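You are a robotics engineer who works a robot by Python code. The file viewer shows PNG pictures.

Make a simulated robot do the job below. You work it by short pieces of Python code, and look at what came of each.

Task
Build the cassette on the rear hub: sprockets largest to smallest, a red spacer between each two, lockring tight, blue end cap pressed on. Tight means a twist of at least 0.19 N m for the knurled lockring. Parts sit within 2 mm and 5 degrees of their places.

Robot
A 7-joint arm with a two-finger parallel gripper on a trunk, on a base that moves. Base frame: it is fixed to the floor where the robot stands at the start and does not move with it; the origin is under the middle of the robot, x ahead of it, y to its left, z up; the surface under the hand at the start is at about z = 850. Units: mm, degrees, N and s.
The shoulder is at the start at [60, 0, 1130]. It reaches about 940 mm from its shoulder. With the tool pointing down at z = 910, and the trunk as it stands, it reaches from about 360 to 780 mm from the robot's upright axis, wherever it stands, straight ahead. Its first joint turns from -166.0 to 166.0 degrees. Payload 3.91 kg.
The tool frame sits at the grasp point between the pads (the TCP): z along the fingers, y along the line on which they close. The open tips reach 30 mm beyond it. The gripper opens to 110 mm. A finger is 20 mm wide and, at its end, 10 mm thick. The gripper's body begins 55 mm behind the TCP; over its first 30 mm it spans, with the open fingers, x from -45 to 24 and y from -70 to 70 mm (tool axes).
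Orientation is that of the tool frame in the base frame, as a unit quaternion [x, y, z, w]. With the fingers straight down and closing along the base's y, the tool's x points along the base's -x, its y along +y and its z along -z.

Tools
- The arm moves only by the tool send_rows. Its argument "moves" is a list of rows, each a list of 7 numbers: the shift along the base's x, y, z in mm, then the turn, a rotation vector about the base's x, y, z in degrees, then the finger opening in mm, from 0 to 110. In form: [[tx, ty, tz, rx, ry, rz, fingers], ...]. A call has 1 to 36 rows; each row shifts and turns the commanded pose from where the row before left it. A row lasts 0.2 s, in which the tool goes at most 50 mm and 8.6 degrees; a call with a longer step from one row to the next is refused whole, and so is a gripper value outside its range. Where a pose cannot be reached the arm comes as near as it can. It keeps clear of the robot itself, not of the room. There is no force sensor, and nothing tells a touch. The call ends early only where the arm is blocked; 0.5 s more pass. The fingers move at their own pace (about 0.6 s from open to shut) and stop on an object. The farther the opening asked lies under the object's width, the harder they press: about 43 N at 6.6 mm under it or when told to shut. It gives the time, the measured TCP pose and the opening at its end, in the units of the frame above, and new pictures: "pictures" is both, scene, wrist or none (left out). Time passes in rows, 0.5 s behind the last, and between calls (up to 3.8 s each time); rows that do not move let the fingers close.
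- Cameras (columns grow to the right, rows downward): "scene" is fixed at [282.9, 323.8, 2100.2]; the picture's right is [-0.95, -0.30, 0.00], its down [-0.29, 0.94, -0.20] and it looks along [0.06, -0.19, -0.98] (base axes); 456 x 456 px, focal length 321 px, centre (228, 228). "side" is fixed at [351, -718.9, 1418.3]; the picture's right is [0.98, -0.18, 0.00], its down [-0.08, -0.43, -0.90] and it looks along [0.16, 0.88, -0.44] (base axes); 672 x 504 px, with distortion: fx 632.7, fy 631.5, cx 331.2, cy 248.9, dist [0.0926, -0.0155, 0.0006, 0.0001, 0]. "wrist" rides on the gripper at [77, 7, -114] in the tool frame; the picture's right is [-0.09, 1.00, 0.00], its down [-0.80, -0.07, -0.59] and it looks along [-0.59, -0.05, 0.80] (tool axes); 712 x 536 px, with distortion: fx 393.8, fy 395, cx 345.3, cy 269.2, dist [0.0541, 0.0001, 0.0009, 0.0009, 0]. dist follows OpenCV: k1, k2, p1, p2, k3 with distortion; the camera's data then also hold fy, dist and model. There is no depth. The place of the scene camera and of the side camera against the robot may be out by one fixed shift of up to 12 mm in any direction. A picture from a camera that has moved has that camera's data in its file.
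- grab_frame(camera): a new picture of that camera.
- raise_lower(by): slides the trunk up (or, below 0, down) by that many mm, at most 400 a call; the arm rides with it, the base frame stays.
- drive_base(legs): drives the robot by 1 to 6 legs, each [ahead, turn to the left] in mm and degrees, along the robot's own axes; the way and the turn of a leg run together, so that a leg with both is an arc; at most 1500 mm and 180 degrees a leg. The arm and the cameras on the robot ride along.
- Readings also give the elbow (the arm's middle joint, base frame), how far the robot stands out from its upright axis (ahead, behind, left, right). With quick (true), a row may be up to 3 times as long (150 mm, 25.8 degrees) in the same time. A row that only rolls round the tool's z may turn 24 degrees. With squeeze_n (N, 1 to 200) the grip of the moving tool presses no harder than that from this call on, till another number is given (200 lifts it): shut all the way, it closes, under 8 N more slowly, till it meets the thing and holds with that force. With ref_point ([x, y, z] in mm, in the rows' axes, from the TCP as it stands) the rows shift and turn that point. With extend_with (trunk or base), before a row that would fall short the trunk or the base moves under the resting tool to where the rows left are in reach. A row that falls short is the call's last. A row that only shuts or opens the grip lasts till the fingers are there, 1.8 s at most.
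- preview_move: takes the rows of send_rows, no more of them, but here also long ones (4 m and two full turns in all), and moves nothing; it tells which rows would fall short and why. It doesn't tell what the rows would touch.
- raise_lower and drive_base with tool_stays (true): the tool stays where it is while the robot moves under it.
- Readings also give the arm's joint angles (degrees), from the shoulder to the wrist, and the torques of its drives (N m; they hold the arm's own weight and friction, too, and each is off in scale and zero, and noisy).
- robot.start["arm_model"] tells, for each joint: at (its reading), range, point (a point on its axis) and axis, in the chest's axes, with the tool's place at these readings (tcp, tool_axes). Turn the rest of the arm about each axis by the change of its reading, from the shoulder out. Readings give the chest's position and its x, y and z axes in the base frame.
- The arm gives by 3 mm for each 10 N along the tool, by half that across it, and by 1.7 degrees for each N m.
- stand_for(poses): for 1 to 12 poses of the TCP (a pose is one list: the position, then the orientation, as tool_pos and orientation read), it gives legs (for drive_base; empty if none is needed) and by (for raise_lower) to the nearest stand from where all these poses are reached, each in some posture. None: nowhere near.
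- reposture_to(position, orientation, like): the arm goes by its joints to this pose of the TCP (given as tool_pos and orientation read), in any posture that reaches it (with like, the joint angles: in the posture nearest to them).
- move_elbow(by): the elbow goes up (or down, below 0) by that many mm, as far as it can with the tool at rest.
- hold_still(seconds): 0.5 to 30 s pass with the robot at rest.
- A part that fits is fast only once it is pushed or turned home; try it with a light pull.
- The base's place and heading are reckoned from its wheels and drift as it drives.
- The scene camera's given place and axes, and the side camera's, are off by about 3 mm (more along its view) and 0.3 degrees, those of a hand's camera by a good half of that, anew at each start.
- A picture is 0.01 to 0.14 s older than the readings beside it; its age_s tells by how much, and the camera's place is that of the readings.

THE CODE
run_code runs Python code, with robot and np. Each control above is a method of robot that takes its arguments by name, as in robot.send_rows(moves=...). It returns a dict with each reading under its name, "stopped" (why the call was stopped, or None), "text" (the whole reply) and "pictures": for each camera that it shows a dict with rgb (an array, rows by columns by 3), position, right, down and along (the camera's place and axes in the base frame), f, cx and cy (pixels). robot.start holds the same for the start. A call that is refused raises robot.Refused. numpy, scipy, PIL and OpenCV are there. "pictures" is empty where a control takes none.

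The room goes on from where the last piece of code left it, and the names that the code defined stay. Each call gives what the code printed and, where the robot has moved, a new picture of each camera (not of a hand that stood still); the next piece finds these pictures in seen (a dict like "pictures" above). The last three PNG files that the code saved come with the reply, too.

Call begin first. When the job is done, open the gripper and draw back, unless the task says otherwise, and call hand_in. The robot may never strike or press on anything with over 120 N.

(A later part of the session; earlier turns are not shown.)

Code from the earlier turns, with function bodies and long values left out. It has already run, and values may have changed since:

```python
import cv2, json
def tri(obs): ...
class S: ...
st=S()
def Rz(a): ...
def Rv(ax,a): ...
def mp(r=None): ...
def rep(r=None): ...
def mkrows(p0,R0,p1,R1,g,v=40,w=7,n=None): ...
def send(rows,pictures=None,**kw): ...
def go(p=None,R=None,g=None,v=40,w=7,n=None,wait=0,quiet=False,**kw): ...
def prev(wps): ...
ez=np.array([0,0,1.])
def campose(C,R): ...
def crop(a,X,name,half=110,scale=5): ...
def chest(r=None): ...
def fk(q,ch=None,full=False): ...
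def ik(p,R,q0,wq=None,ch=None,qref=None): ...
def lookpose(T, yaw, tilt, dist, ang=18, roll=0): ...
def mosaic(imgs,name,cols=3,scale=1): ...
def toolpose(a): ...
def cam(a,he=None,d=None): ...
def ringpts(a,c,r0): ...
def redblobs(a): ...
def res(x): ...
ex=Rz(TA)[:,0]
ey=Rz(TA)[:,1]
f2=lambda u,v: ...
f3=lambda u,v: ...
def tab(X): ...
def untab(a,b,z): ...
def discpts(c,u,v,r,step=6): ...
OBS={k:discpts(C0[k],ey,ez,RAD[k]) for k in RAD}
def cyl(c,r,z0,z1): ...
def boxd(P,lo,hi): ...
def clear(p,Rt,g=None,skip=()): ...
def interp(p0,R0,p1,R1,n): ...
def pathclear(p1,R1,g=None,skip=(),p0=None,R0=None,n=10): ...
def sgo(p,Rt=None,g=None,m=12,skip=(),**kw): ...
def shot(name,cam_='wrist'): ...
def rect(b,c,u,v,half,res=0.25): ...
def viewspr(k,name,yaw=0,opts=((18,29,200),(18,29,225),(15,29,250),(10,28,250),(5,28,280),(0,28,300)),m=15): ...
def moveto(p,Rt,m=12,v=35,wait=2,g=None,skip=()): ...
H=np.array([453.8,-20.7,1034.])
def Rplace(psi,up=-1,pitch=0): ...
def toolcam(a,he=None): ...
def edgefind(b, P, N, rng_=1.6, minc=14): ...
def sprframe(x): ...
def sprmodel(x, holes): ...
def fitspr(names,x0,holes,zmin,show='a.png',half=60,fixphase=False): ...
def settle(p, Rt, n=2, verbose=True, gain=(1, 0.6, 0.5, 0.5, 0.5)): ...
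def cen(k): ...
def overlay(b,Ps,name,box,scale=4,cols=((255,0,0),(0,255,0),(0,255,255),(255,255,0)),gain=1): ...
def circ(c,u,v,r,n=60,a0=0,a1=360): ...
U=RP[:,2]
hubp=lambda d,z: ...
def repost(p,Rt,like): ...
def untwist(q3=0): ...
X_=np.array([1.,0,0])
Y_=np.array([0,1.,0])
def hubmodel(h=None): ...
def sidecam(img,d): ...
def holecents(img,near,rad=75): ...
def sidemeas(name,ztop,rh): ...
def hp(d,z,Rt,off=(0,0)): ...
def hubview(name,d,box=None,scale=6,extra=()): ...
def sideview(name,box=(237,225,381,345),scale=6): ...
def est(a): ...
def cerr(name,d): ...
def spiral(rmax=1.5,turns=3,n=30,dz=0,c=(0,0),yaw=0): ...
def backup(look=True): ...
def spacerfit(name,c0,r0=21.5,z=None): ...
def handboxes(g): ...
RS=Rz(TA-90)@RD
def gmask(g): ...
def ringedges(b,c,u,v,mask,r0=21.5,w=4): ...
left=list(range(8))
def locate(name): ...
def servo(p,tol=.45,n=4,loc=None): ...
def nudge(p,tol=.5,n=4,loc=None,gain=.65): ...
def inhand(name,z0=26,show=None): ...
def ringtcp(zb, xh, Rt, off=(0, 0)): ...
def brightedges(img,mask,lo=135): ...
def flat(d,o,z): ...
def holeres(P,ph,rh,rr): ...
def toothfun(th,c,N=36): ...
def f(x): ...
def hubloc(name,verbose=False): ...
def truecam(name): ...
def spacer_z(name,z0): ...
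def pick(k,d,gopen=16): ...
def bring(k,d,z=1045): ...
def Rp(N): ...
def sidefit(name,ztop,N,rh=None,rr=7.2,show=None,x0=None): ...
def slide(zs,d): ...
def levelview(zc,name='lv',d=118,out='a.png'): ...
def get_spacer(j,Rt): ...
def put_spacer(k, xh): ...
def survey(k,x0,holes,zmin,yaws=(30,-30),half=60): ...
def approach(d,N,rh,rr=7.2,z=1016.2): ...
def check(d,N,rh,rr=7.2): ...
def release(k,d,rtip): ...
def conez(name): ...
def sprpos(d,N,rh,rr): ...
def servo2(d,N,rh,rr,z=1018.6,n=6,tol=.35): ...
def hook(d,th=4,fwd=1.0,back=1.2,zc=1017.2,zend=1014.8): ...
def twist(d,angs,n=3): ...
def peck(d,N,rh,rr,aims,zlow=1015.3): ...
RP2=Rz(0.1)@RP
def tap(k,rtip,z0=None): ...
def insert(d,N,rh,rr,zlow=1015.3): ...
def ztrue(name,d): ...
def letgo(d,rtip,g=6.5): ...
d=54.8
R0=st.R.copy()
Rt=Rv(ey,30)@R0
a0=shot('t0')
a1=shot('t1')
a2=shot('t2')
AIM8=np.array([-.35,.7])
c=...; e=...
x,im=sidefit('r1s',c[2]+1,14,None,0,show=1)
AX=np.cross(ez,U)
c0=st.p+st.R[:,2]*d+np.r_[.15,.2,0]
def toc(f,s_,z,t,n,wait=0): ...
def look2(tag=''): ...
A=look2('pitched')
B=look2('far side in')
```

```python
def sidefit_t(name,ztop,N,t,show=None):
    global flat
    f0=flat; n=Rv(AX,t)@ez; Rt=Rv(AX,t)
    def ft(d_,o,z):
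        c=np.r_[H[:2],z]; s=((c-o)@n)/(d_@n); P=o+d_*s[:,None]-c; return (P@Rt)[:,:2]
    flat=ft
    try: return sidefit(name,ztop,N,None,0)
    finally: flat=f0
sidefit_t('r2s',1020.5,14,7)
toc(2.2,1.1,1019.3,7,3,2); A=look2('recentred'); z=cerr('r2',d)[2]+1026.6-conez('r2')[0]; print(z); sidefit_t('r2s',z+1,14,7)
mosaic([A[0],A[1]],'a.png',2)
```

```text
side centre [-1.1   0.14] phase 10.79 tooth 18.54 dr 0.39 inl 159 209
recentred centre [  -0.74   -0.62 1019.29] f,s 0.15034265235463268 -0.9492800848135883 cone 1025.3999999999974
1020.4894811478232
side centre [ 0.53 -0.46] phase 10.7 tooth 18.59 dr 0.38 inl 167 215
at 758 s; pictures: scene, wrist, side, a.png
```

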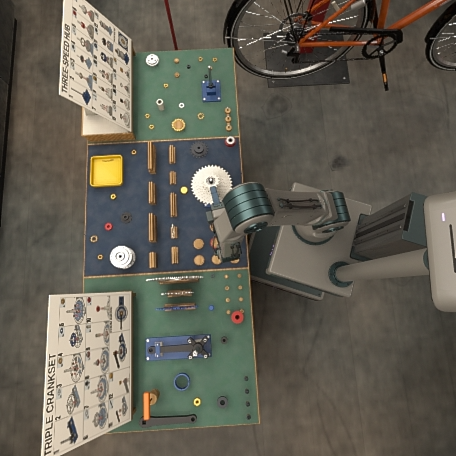

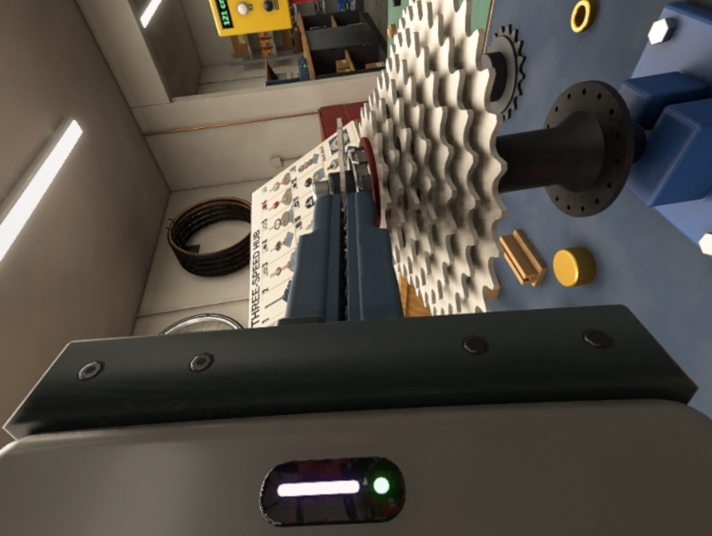

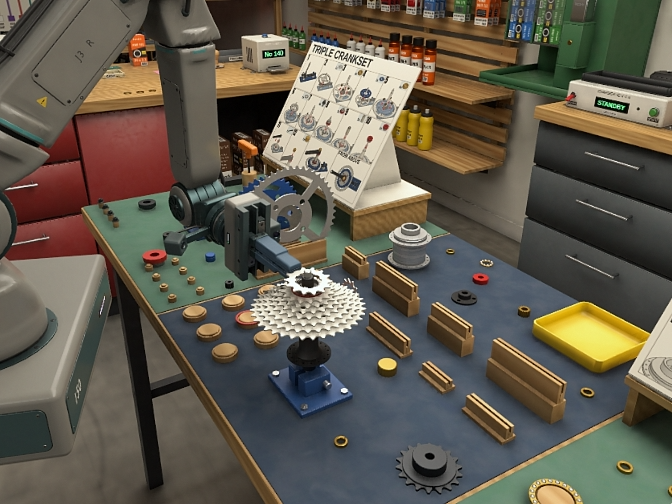

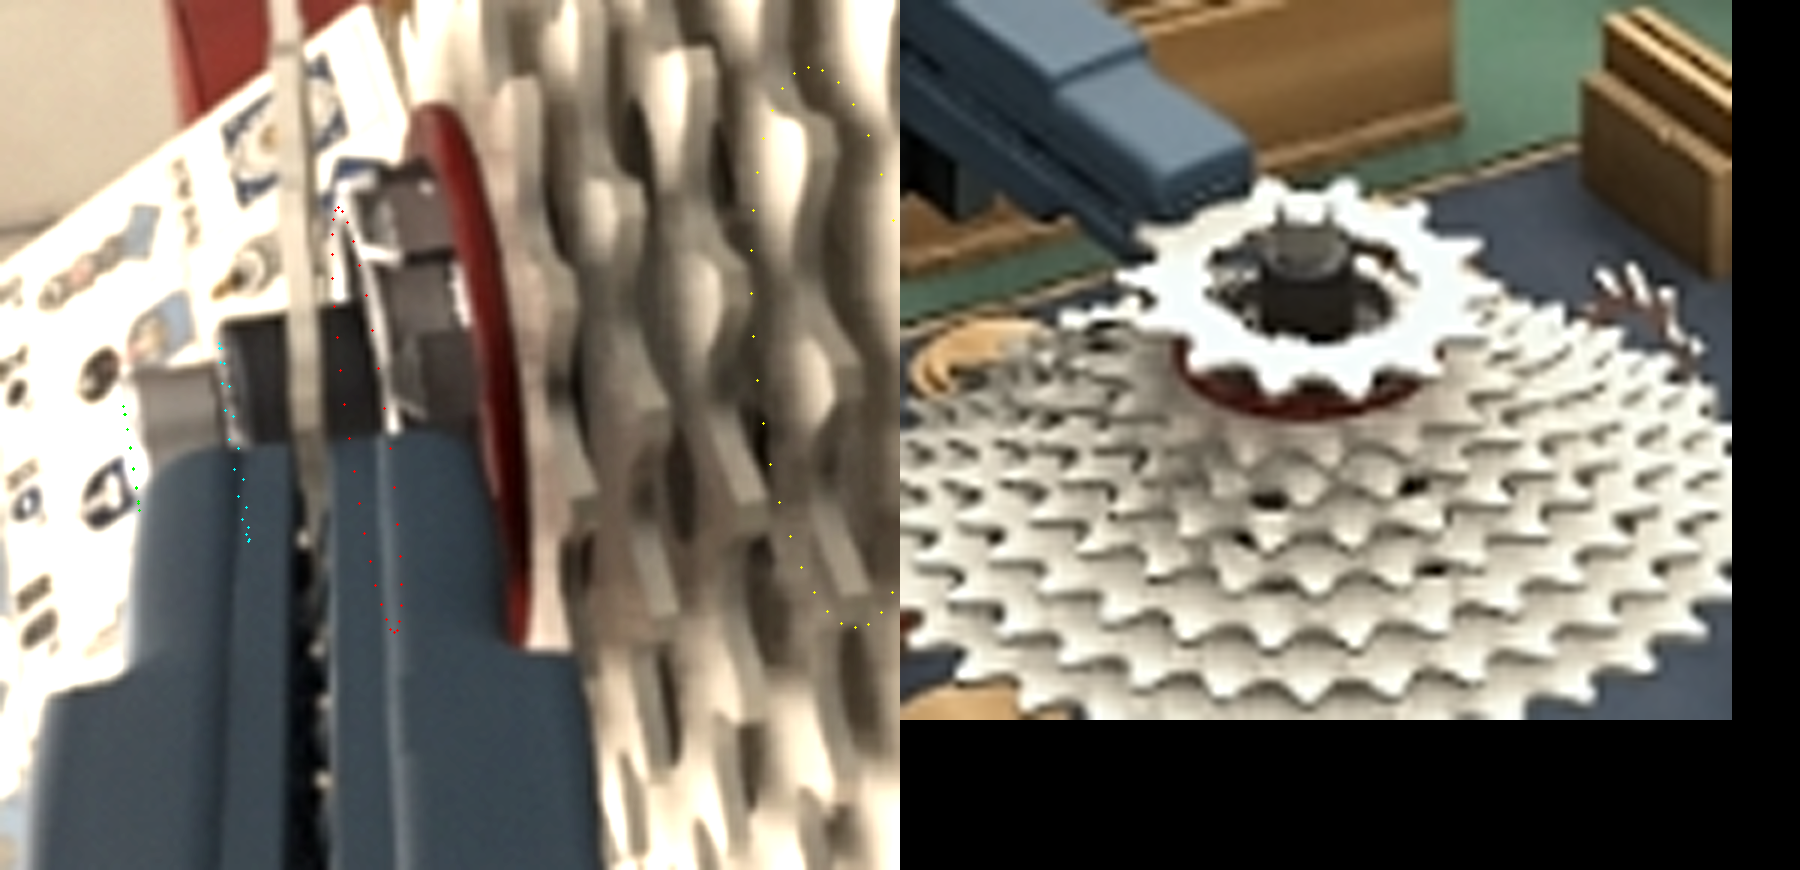

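```python
def meas(tag):
    A=look2(tag); z=cerr('r2',d)[2]+1026.6-conez('r2')[0]; x=sidefit_t('r2s',z+1,14,7); e=np.r_[x[:2]-AIM8,0]; print('   z',round(z,2),'f',round(e@U,2),'s',round(e@AX,2)); return A
toc(2.1,1.0,1017,7,4,2); A=meas('down')
toc(1.3,1.4,1016.7,7,2); toc(.9,.6,1016.4,7,2); toc(.6,1.0,1016.0,7,2); toc(.6,1.0,1015,7,3,2); B=meas('back')
mosaic([A[0],A[1],B[0],B[1]],'a.png',2,.8)
```

```text
down centre [   0.16    0.09 1016.66] f,s 0.005082974474959229 0.18907916365691743 cone 1025.5999999999972
side centre [ 1.33 -0.4 ] phase 10.7 tooth 18.33 dr 0.41 inl 145 207
   z 1017.66 f 1.81 s 0.87
back centre [  -0.84    0.32 1015.7 ] f,s -0.7084796253298404 -0.5526795772745464 cone 1027.2999999999956
side centre [0.46 1.81] phase 10.73 tooth 18.9 dr 0.15 inl 118 203
   z 1015.0 f -0.53 s 1.27
at 762 s; pictures: scene, wrist, side, a.png
```

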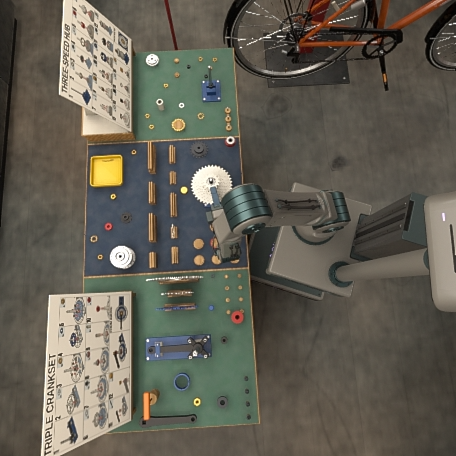

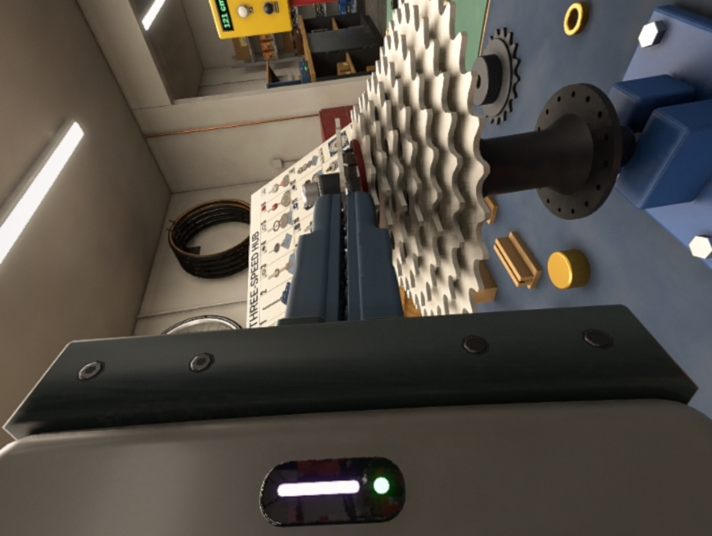

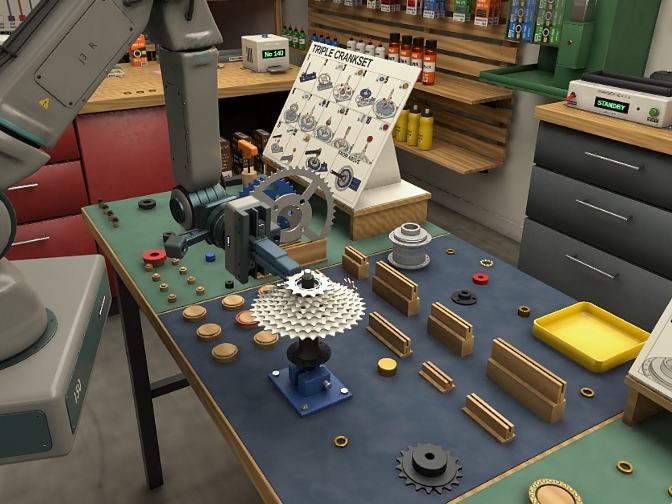

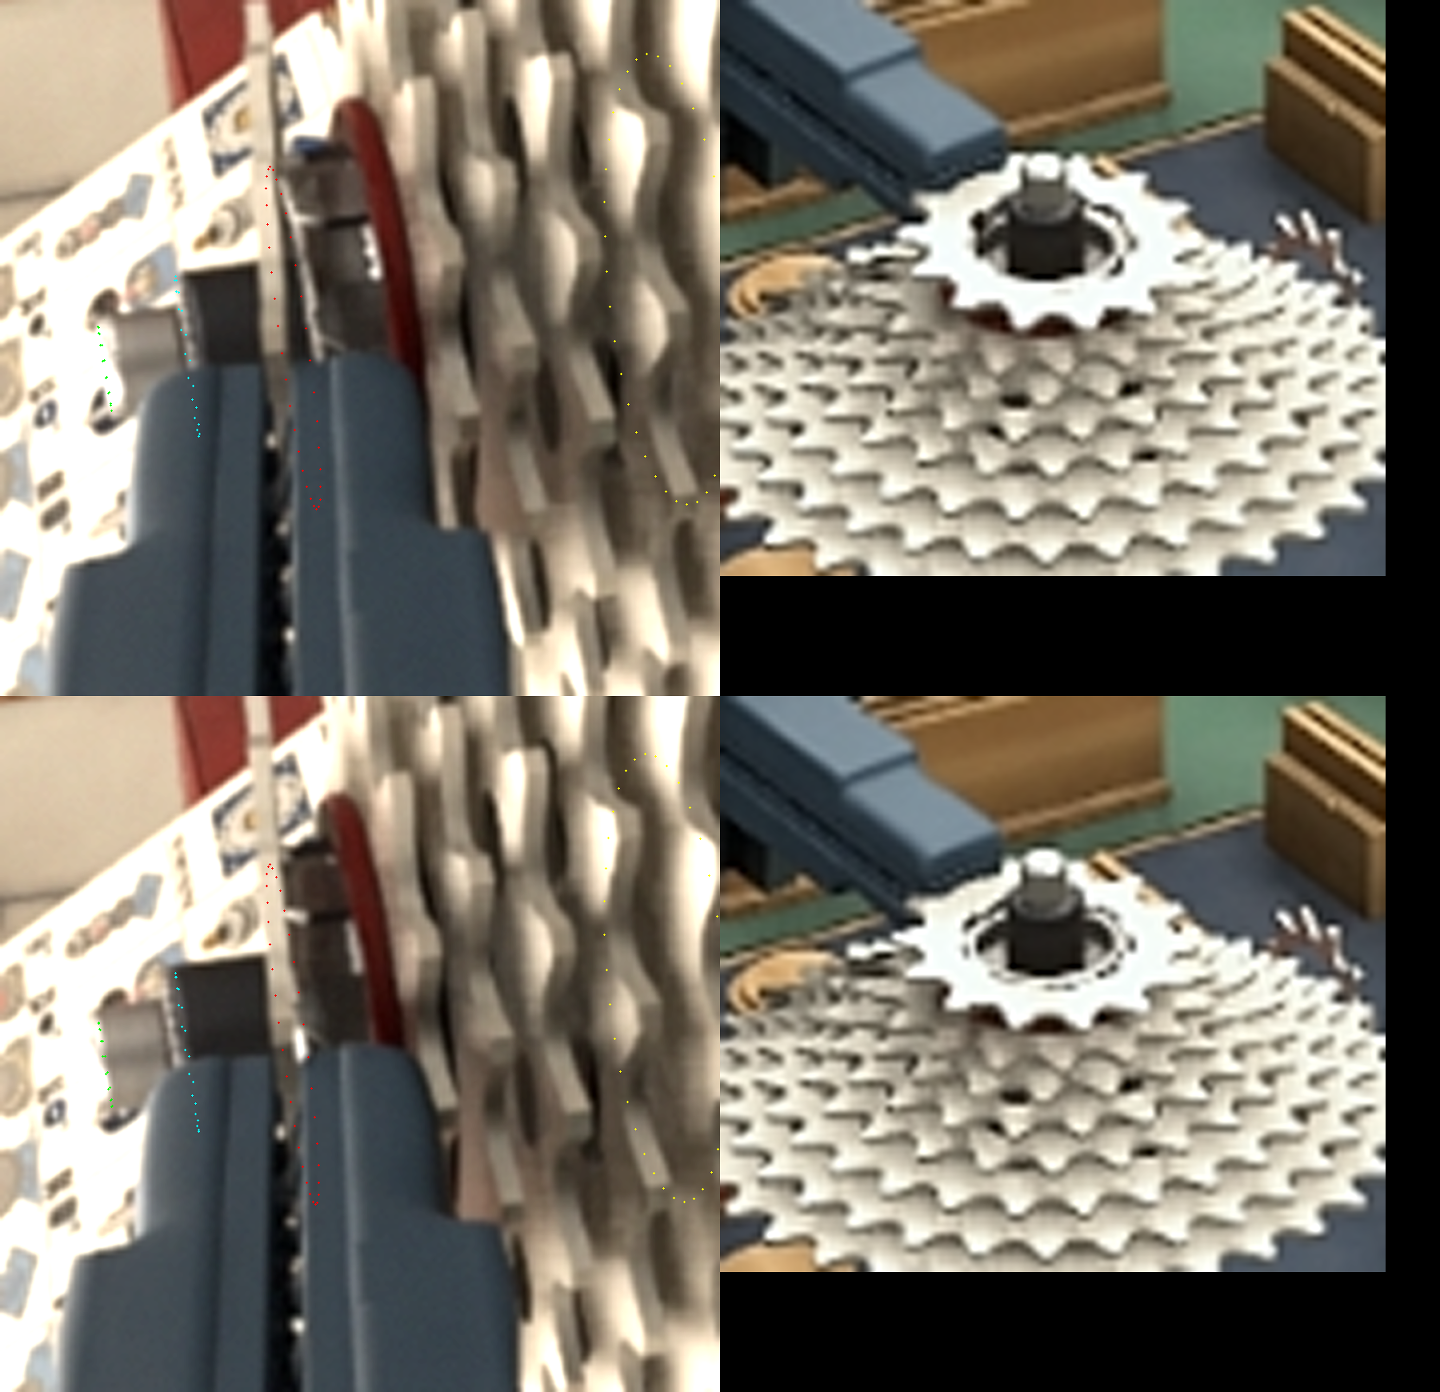

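```python
toc(.8,.4,1015.8,7,2); toc(.3,-.1,1015.6,7,2); toc(.9,0,1015.4,7,2); toc(.5,.3,1015.0,7,2,2); B=meas('left')
mosaic([B[0],B[1]],'a.png',2)
```

```text
left centre [  -1.12    0.41 1016.65] f,s -0.928689272042726 -0.7527890201968485 cone 1027.4499999999955
side centre [-0.16  0.68] phase 10.51 tooth 18.73 dr 0.25 inl 123 186
   z 1015.8 f 0.12 s 0.15
at 765 s; pictures: scene, wrist, side, a.png
```

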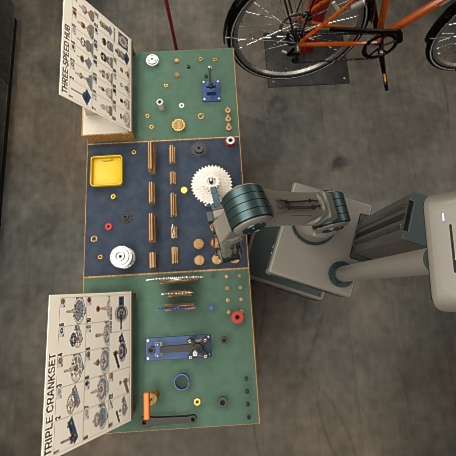

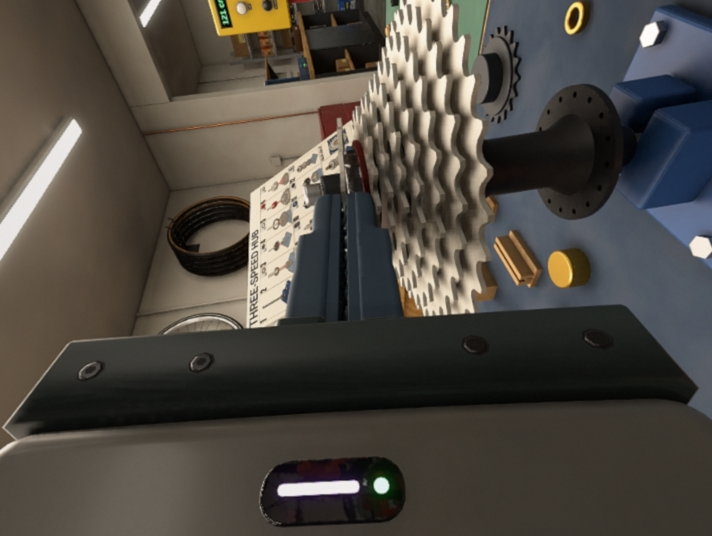

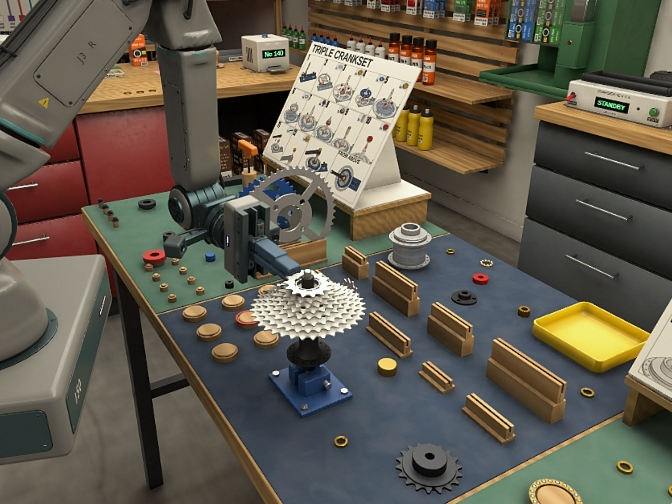

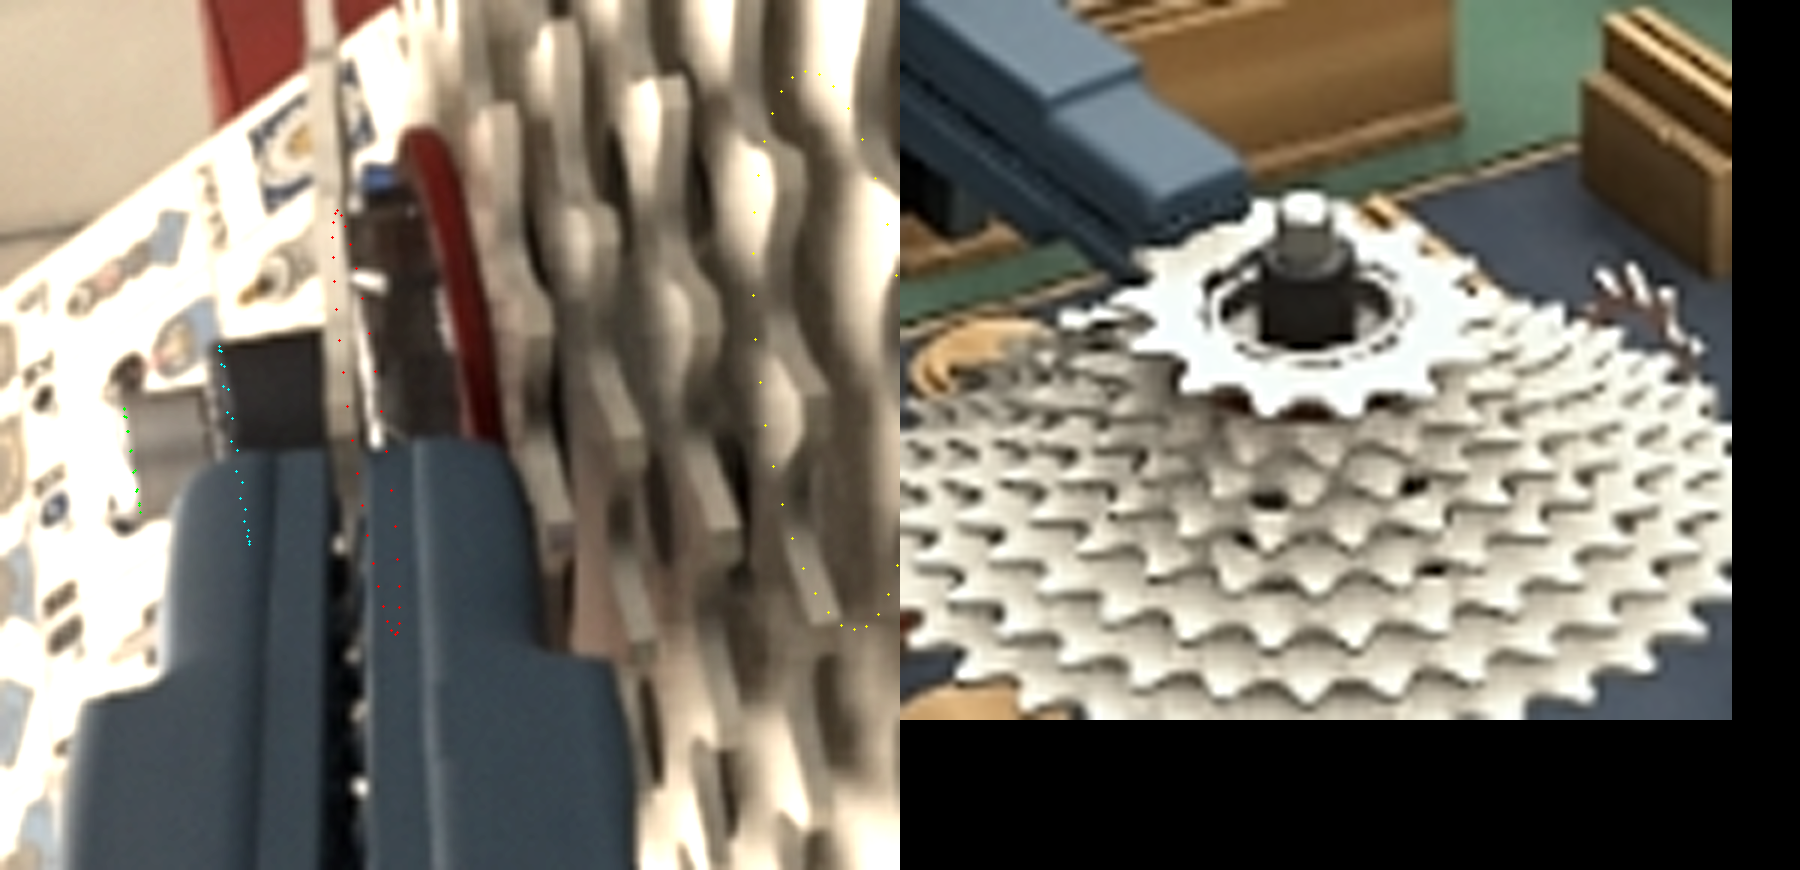

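```python
go(st.p+[0,0,1.8],g=5,n=1,wait=3,quiet=True)
i0=hubview('r3',d)
go(st.p-U*17,v=3,wait=2,quiet=True); i1=hubview('r4',d); i2=sideview('r4s',(257,245,361,335),8)
mosaic([i0,i1,i2],'a.png',3,.7); print(st.p)
```

```text
[ 415.91   41.39 1023.48]
at 768 s; pictures: scene, wrist, side, a.png
```

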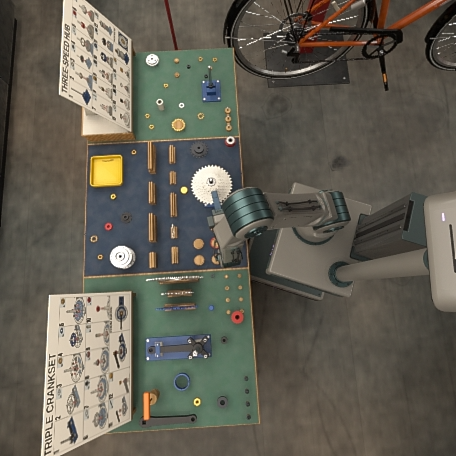

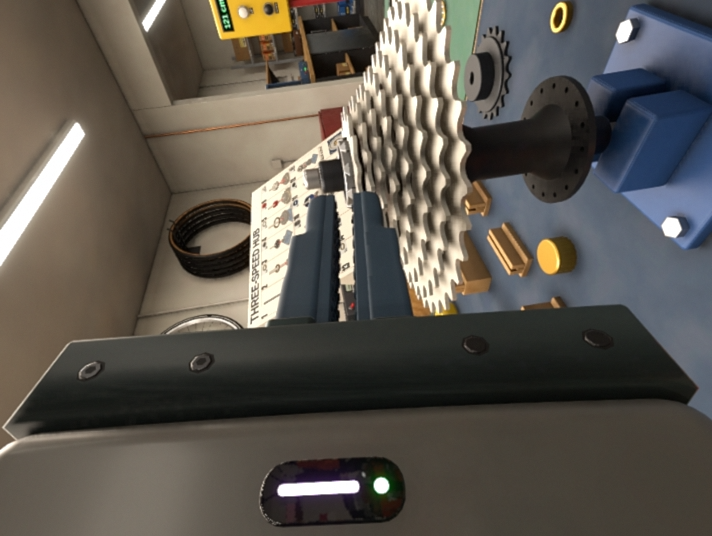

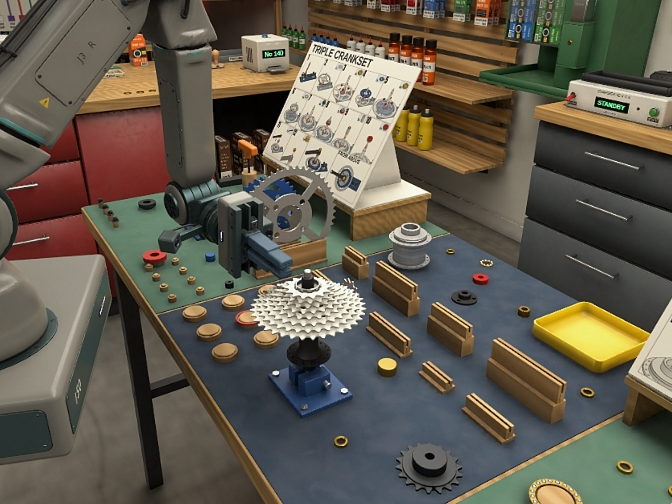

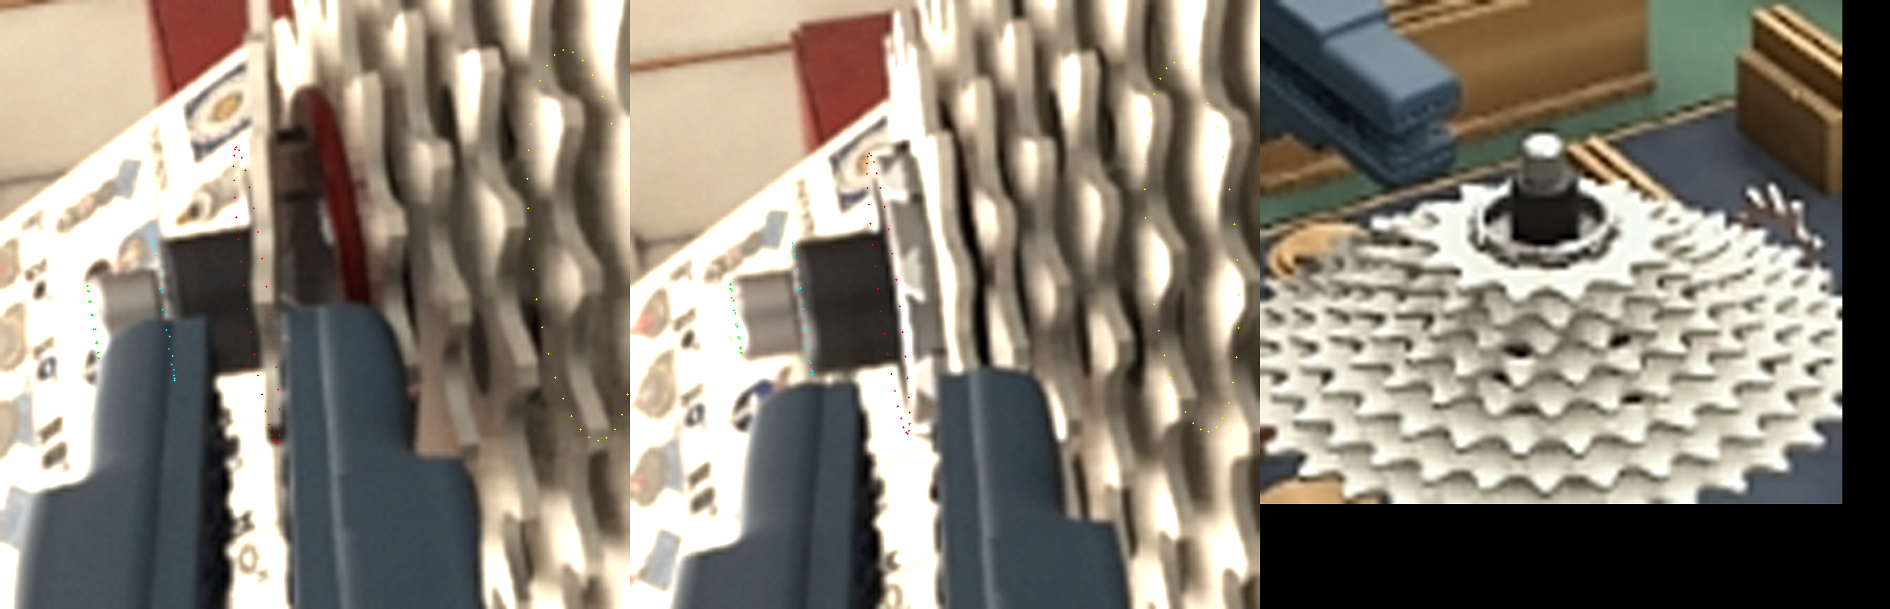

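```python
go(hp(90,1026,RP2),RP2,v=8,g=0,quiet=True)
i1=levelview(1012)
```

```text
at 770 s; pictures: scene, wrist, side, a.png
```

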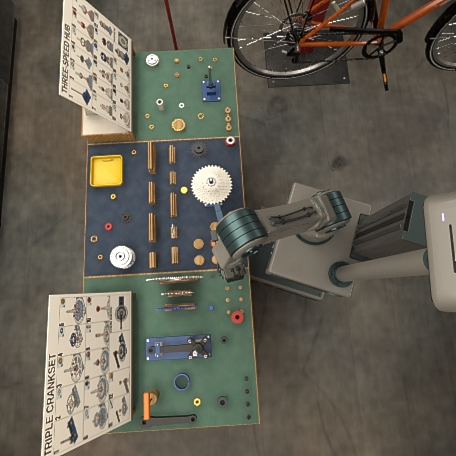

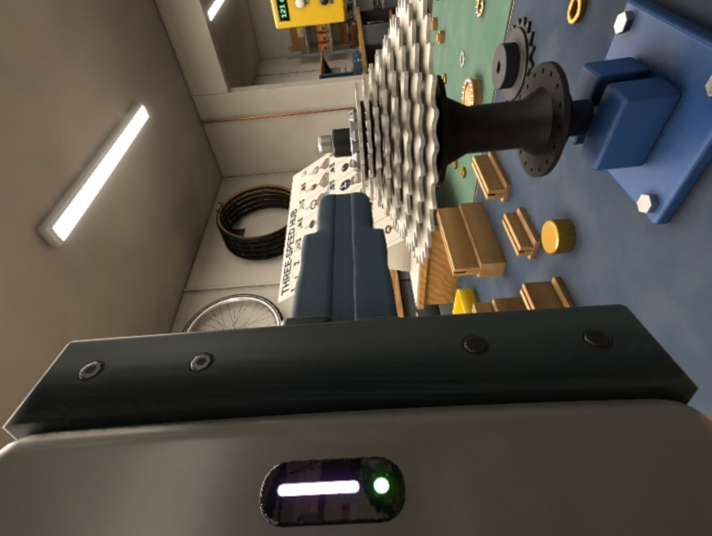

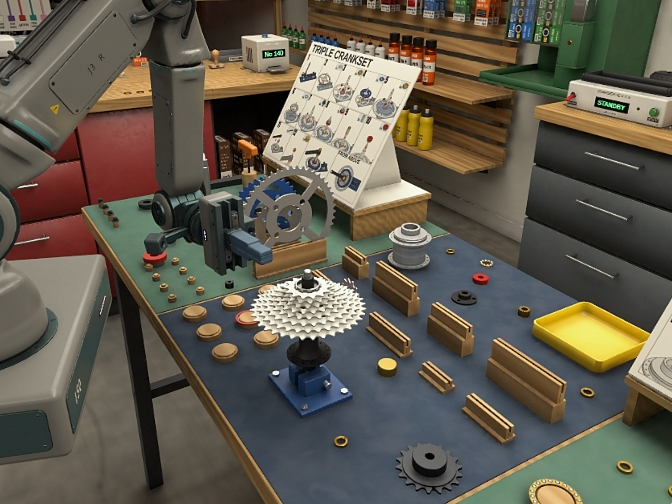

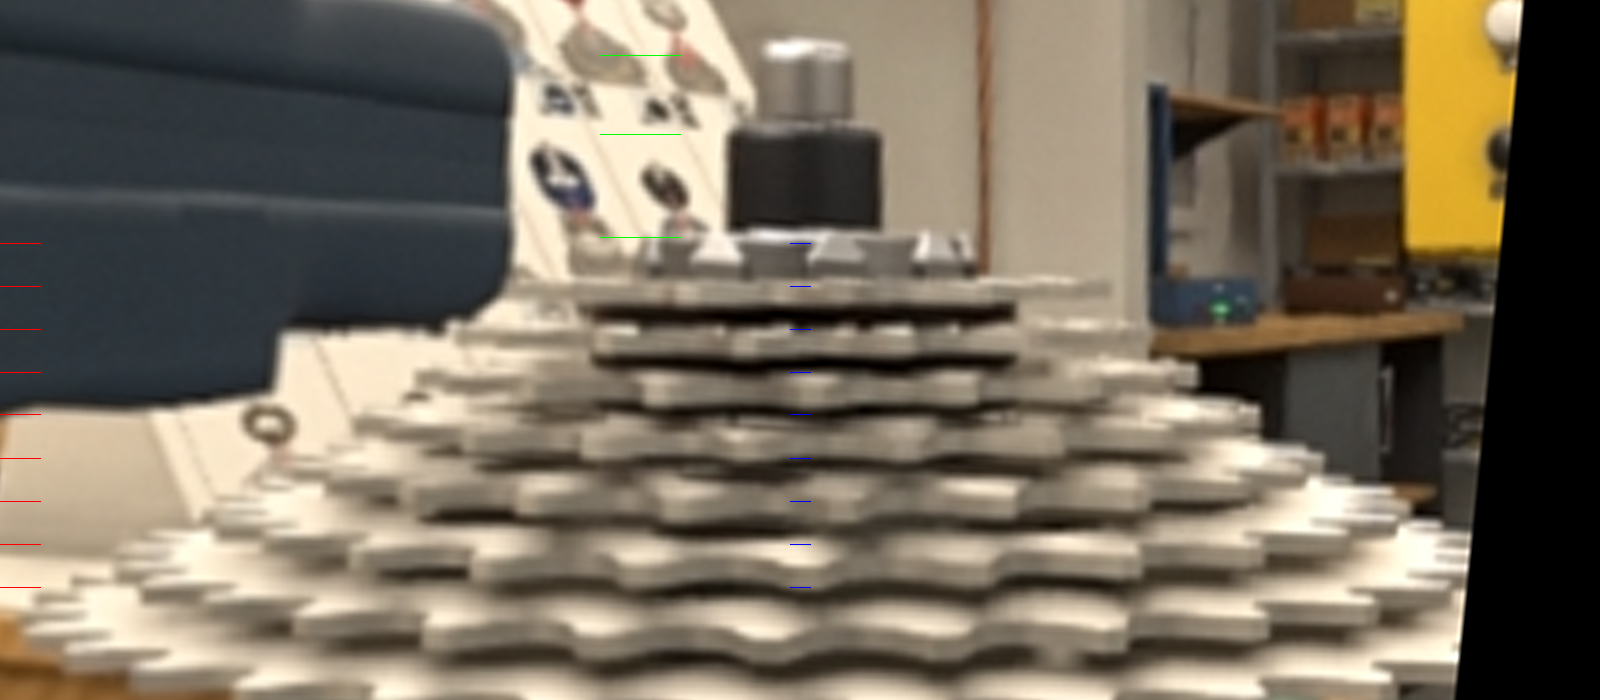

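```python
OBS['s8']=discpts(np.r_[H[:2],1012.4],X_,Y_,31)
backup()
xh=get_spacer(left[0],RS); print(xh)
```

```text
t 775.1 pos [ 399.3  100.4 1110.8] err [-0.7  0.4  0.8] rerr [0.47 0.01 0.1 ] g 0.0 q [-8.2, 3.2, 8.1, 126.1, 0.0, 50.7, -14.8] stop None
t 780.0 pos [385.4 161.7 904.8] err [ 3.66 -0.15  0.38] rerr [-0.2  -0.7  -0.34] g 52.5 q [-24.9, 31.2, 2.1, 133.0, -5.7, 15.5, 101.5] stop None
  hover [1.73 0.03 0.4 ]
  err [-0.97 -0.93  0.07]
  err [-1.15  0.25  0.12]
  err [-0.18  0.55 -0.11]
  err [ 0.2  -0.28 -0.21]
t 785.1 pos [381.5 160.9 884.7] err [-0.24 -0.95 -1.72] rerr [-0.23 -0.54 -0.18] g 42.2 q [-25.7, 34.1, 1.4, 133.0, -5.7, 12.5, 101.6] stop None
in hand [ 0.65 -0.11 25.35  0.97  1.17] 38 0.09302707418502695
[ 0.65 -0.11 25.35  0.97  1.17]
at 788 s; pictures: scene, wrist, side, a.png
```

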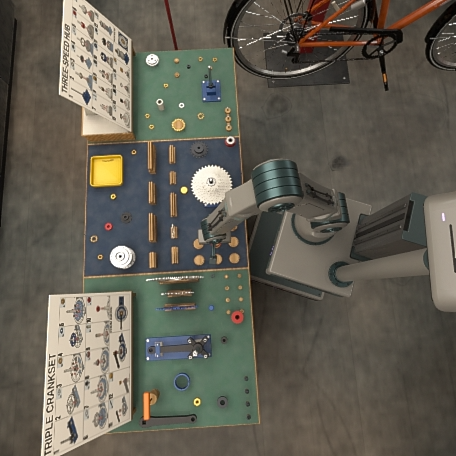

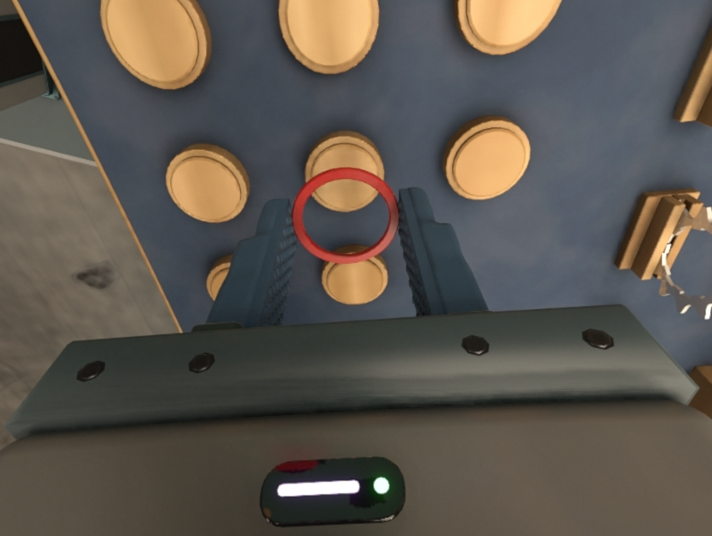

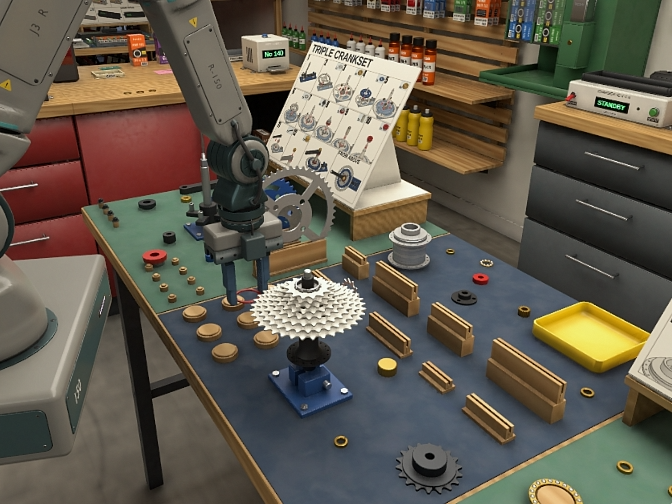

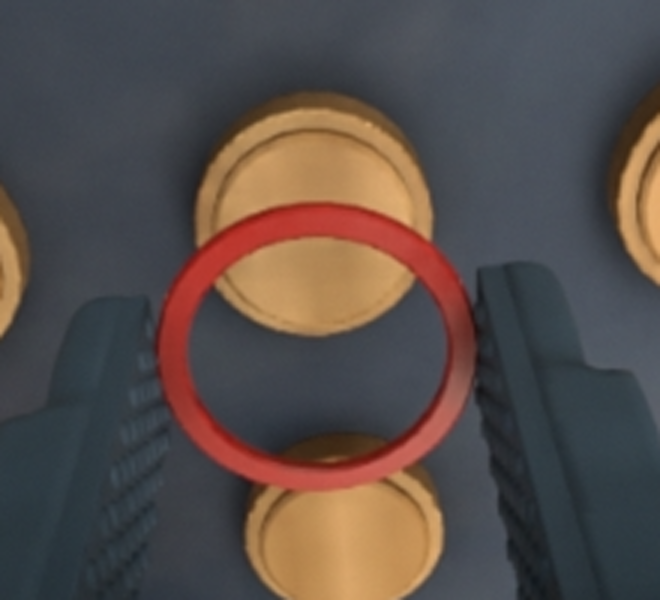

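```python
put_spacer(8,xh)
```

```text
hubloc [ 0.58 -0.44  1.15 -0.28] 829 0.04334068539620262
  err [-0.19 -0.07  0.1 ]
1014 [-0.9  -0.3  -0.07]
in hand [-0.17 -0.2  27.    0.55  0.21] 38 0.03287526220170576
1010 [ 0.07  0.08 -0.18]
in hand [-0.14 -0.19 26.95  0.6   0.27] 38 0.03300535233749171
end [ 0.08  0.1  -0.17]
hubloc [ 0.66 -0.17  1.22 -0.26] 766 0.043778649838484625
at 797 s; pictures: scene, wrist, side, a.png
```

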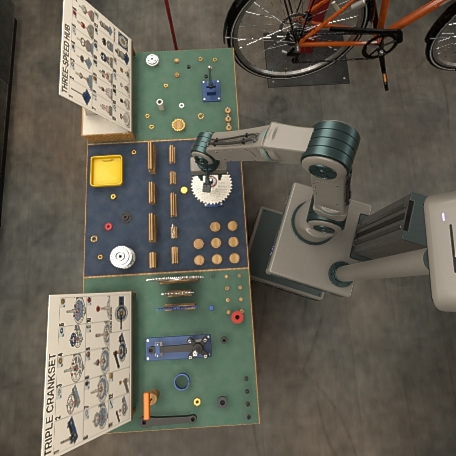

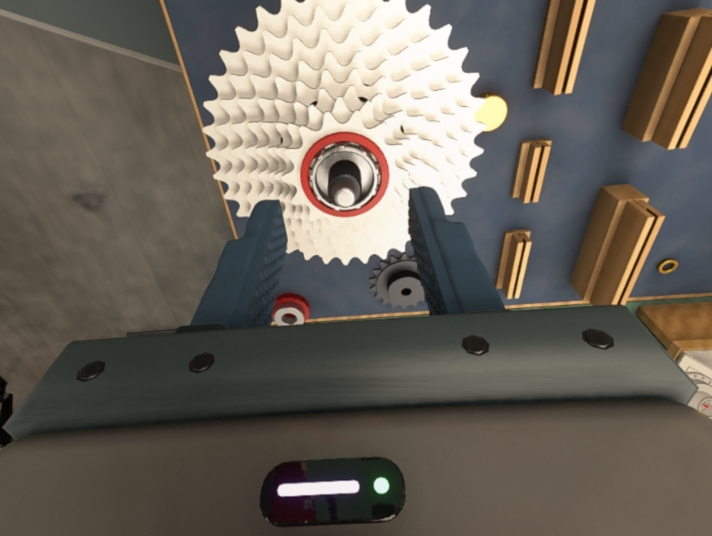

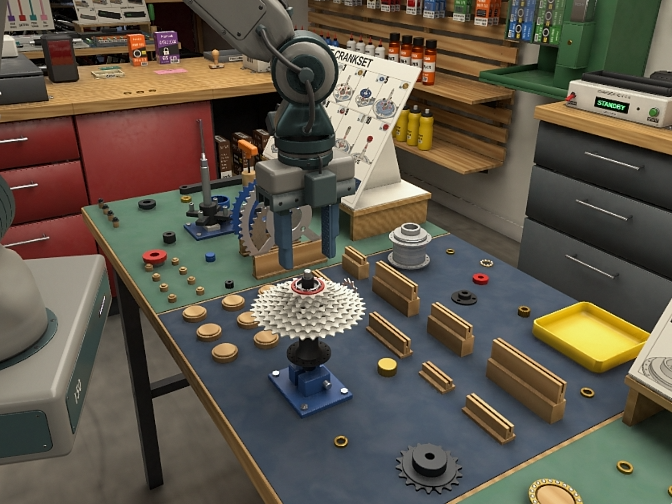

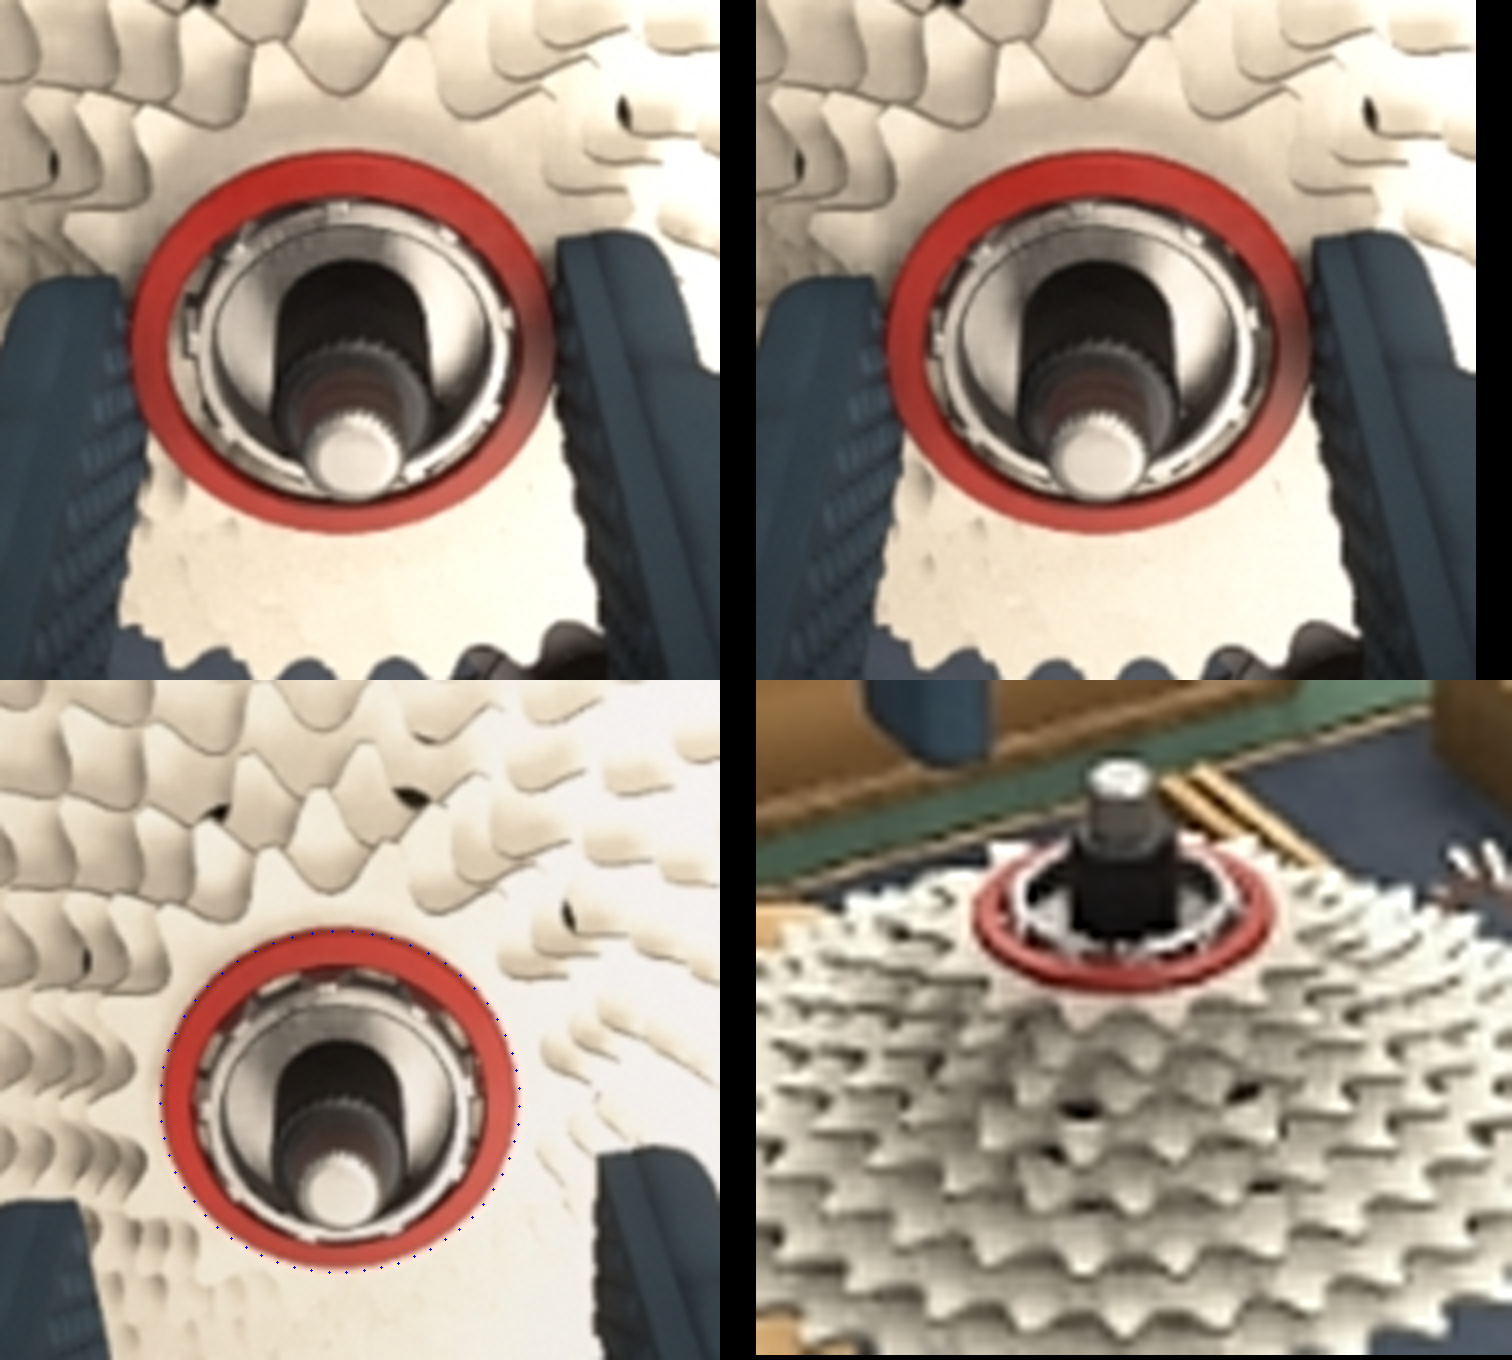

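```python
survey('A4',[158.2,145,882,0,-.3,0,16.,17.3,9,29.3,4.3],False,872,(30,-30),40)
```

```text
t 802.8 pos [519.1 123.7 977.1] err [-0.08  1.73 -1.79] rerr [ 0.14  0.16 -0.28] g 109.9 q [2.8, 29.9, 18.2, 116.4, -5.7, 27.1, -33.4] stop None
t 805.1 pos [513.1 171.2 932.3] err [ 1.09  0.51 -0.26] rerr [ 0.26 -0.38 -0.09] g 109.9 q [-41.7, 35.4, -20.4, 120.6, 7.6, 10.5, 28.3] stop None
x [158.68 145.49 882.05  -0.84  -0.16   0.    16.06  17.5    9.    29.3    4.3 ] 
ds [ 0.05 -1.03  0.93 -0.11  0.01 -2.62  0.04  0.3   0.  ] n [42, 31, 36] med 0.3362867910317993
at 805 s; pictures: scene, wrist, side, a.png
```

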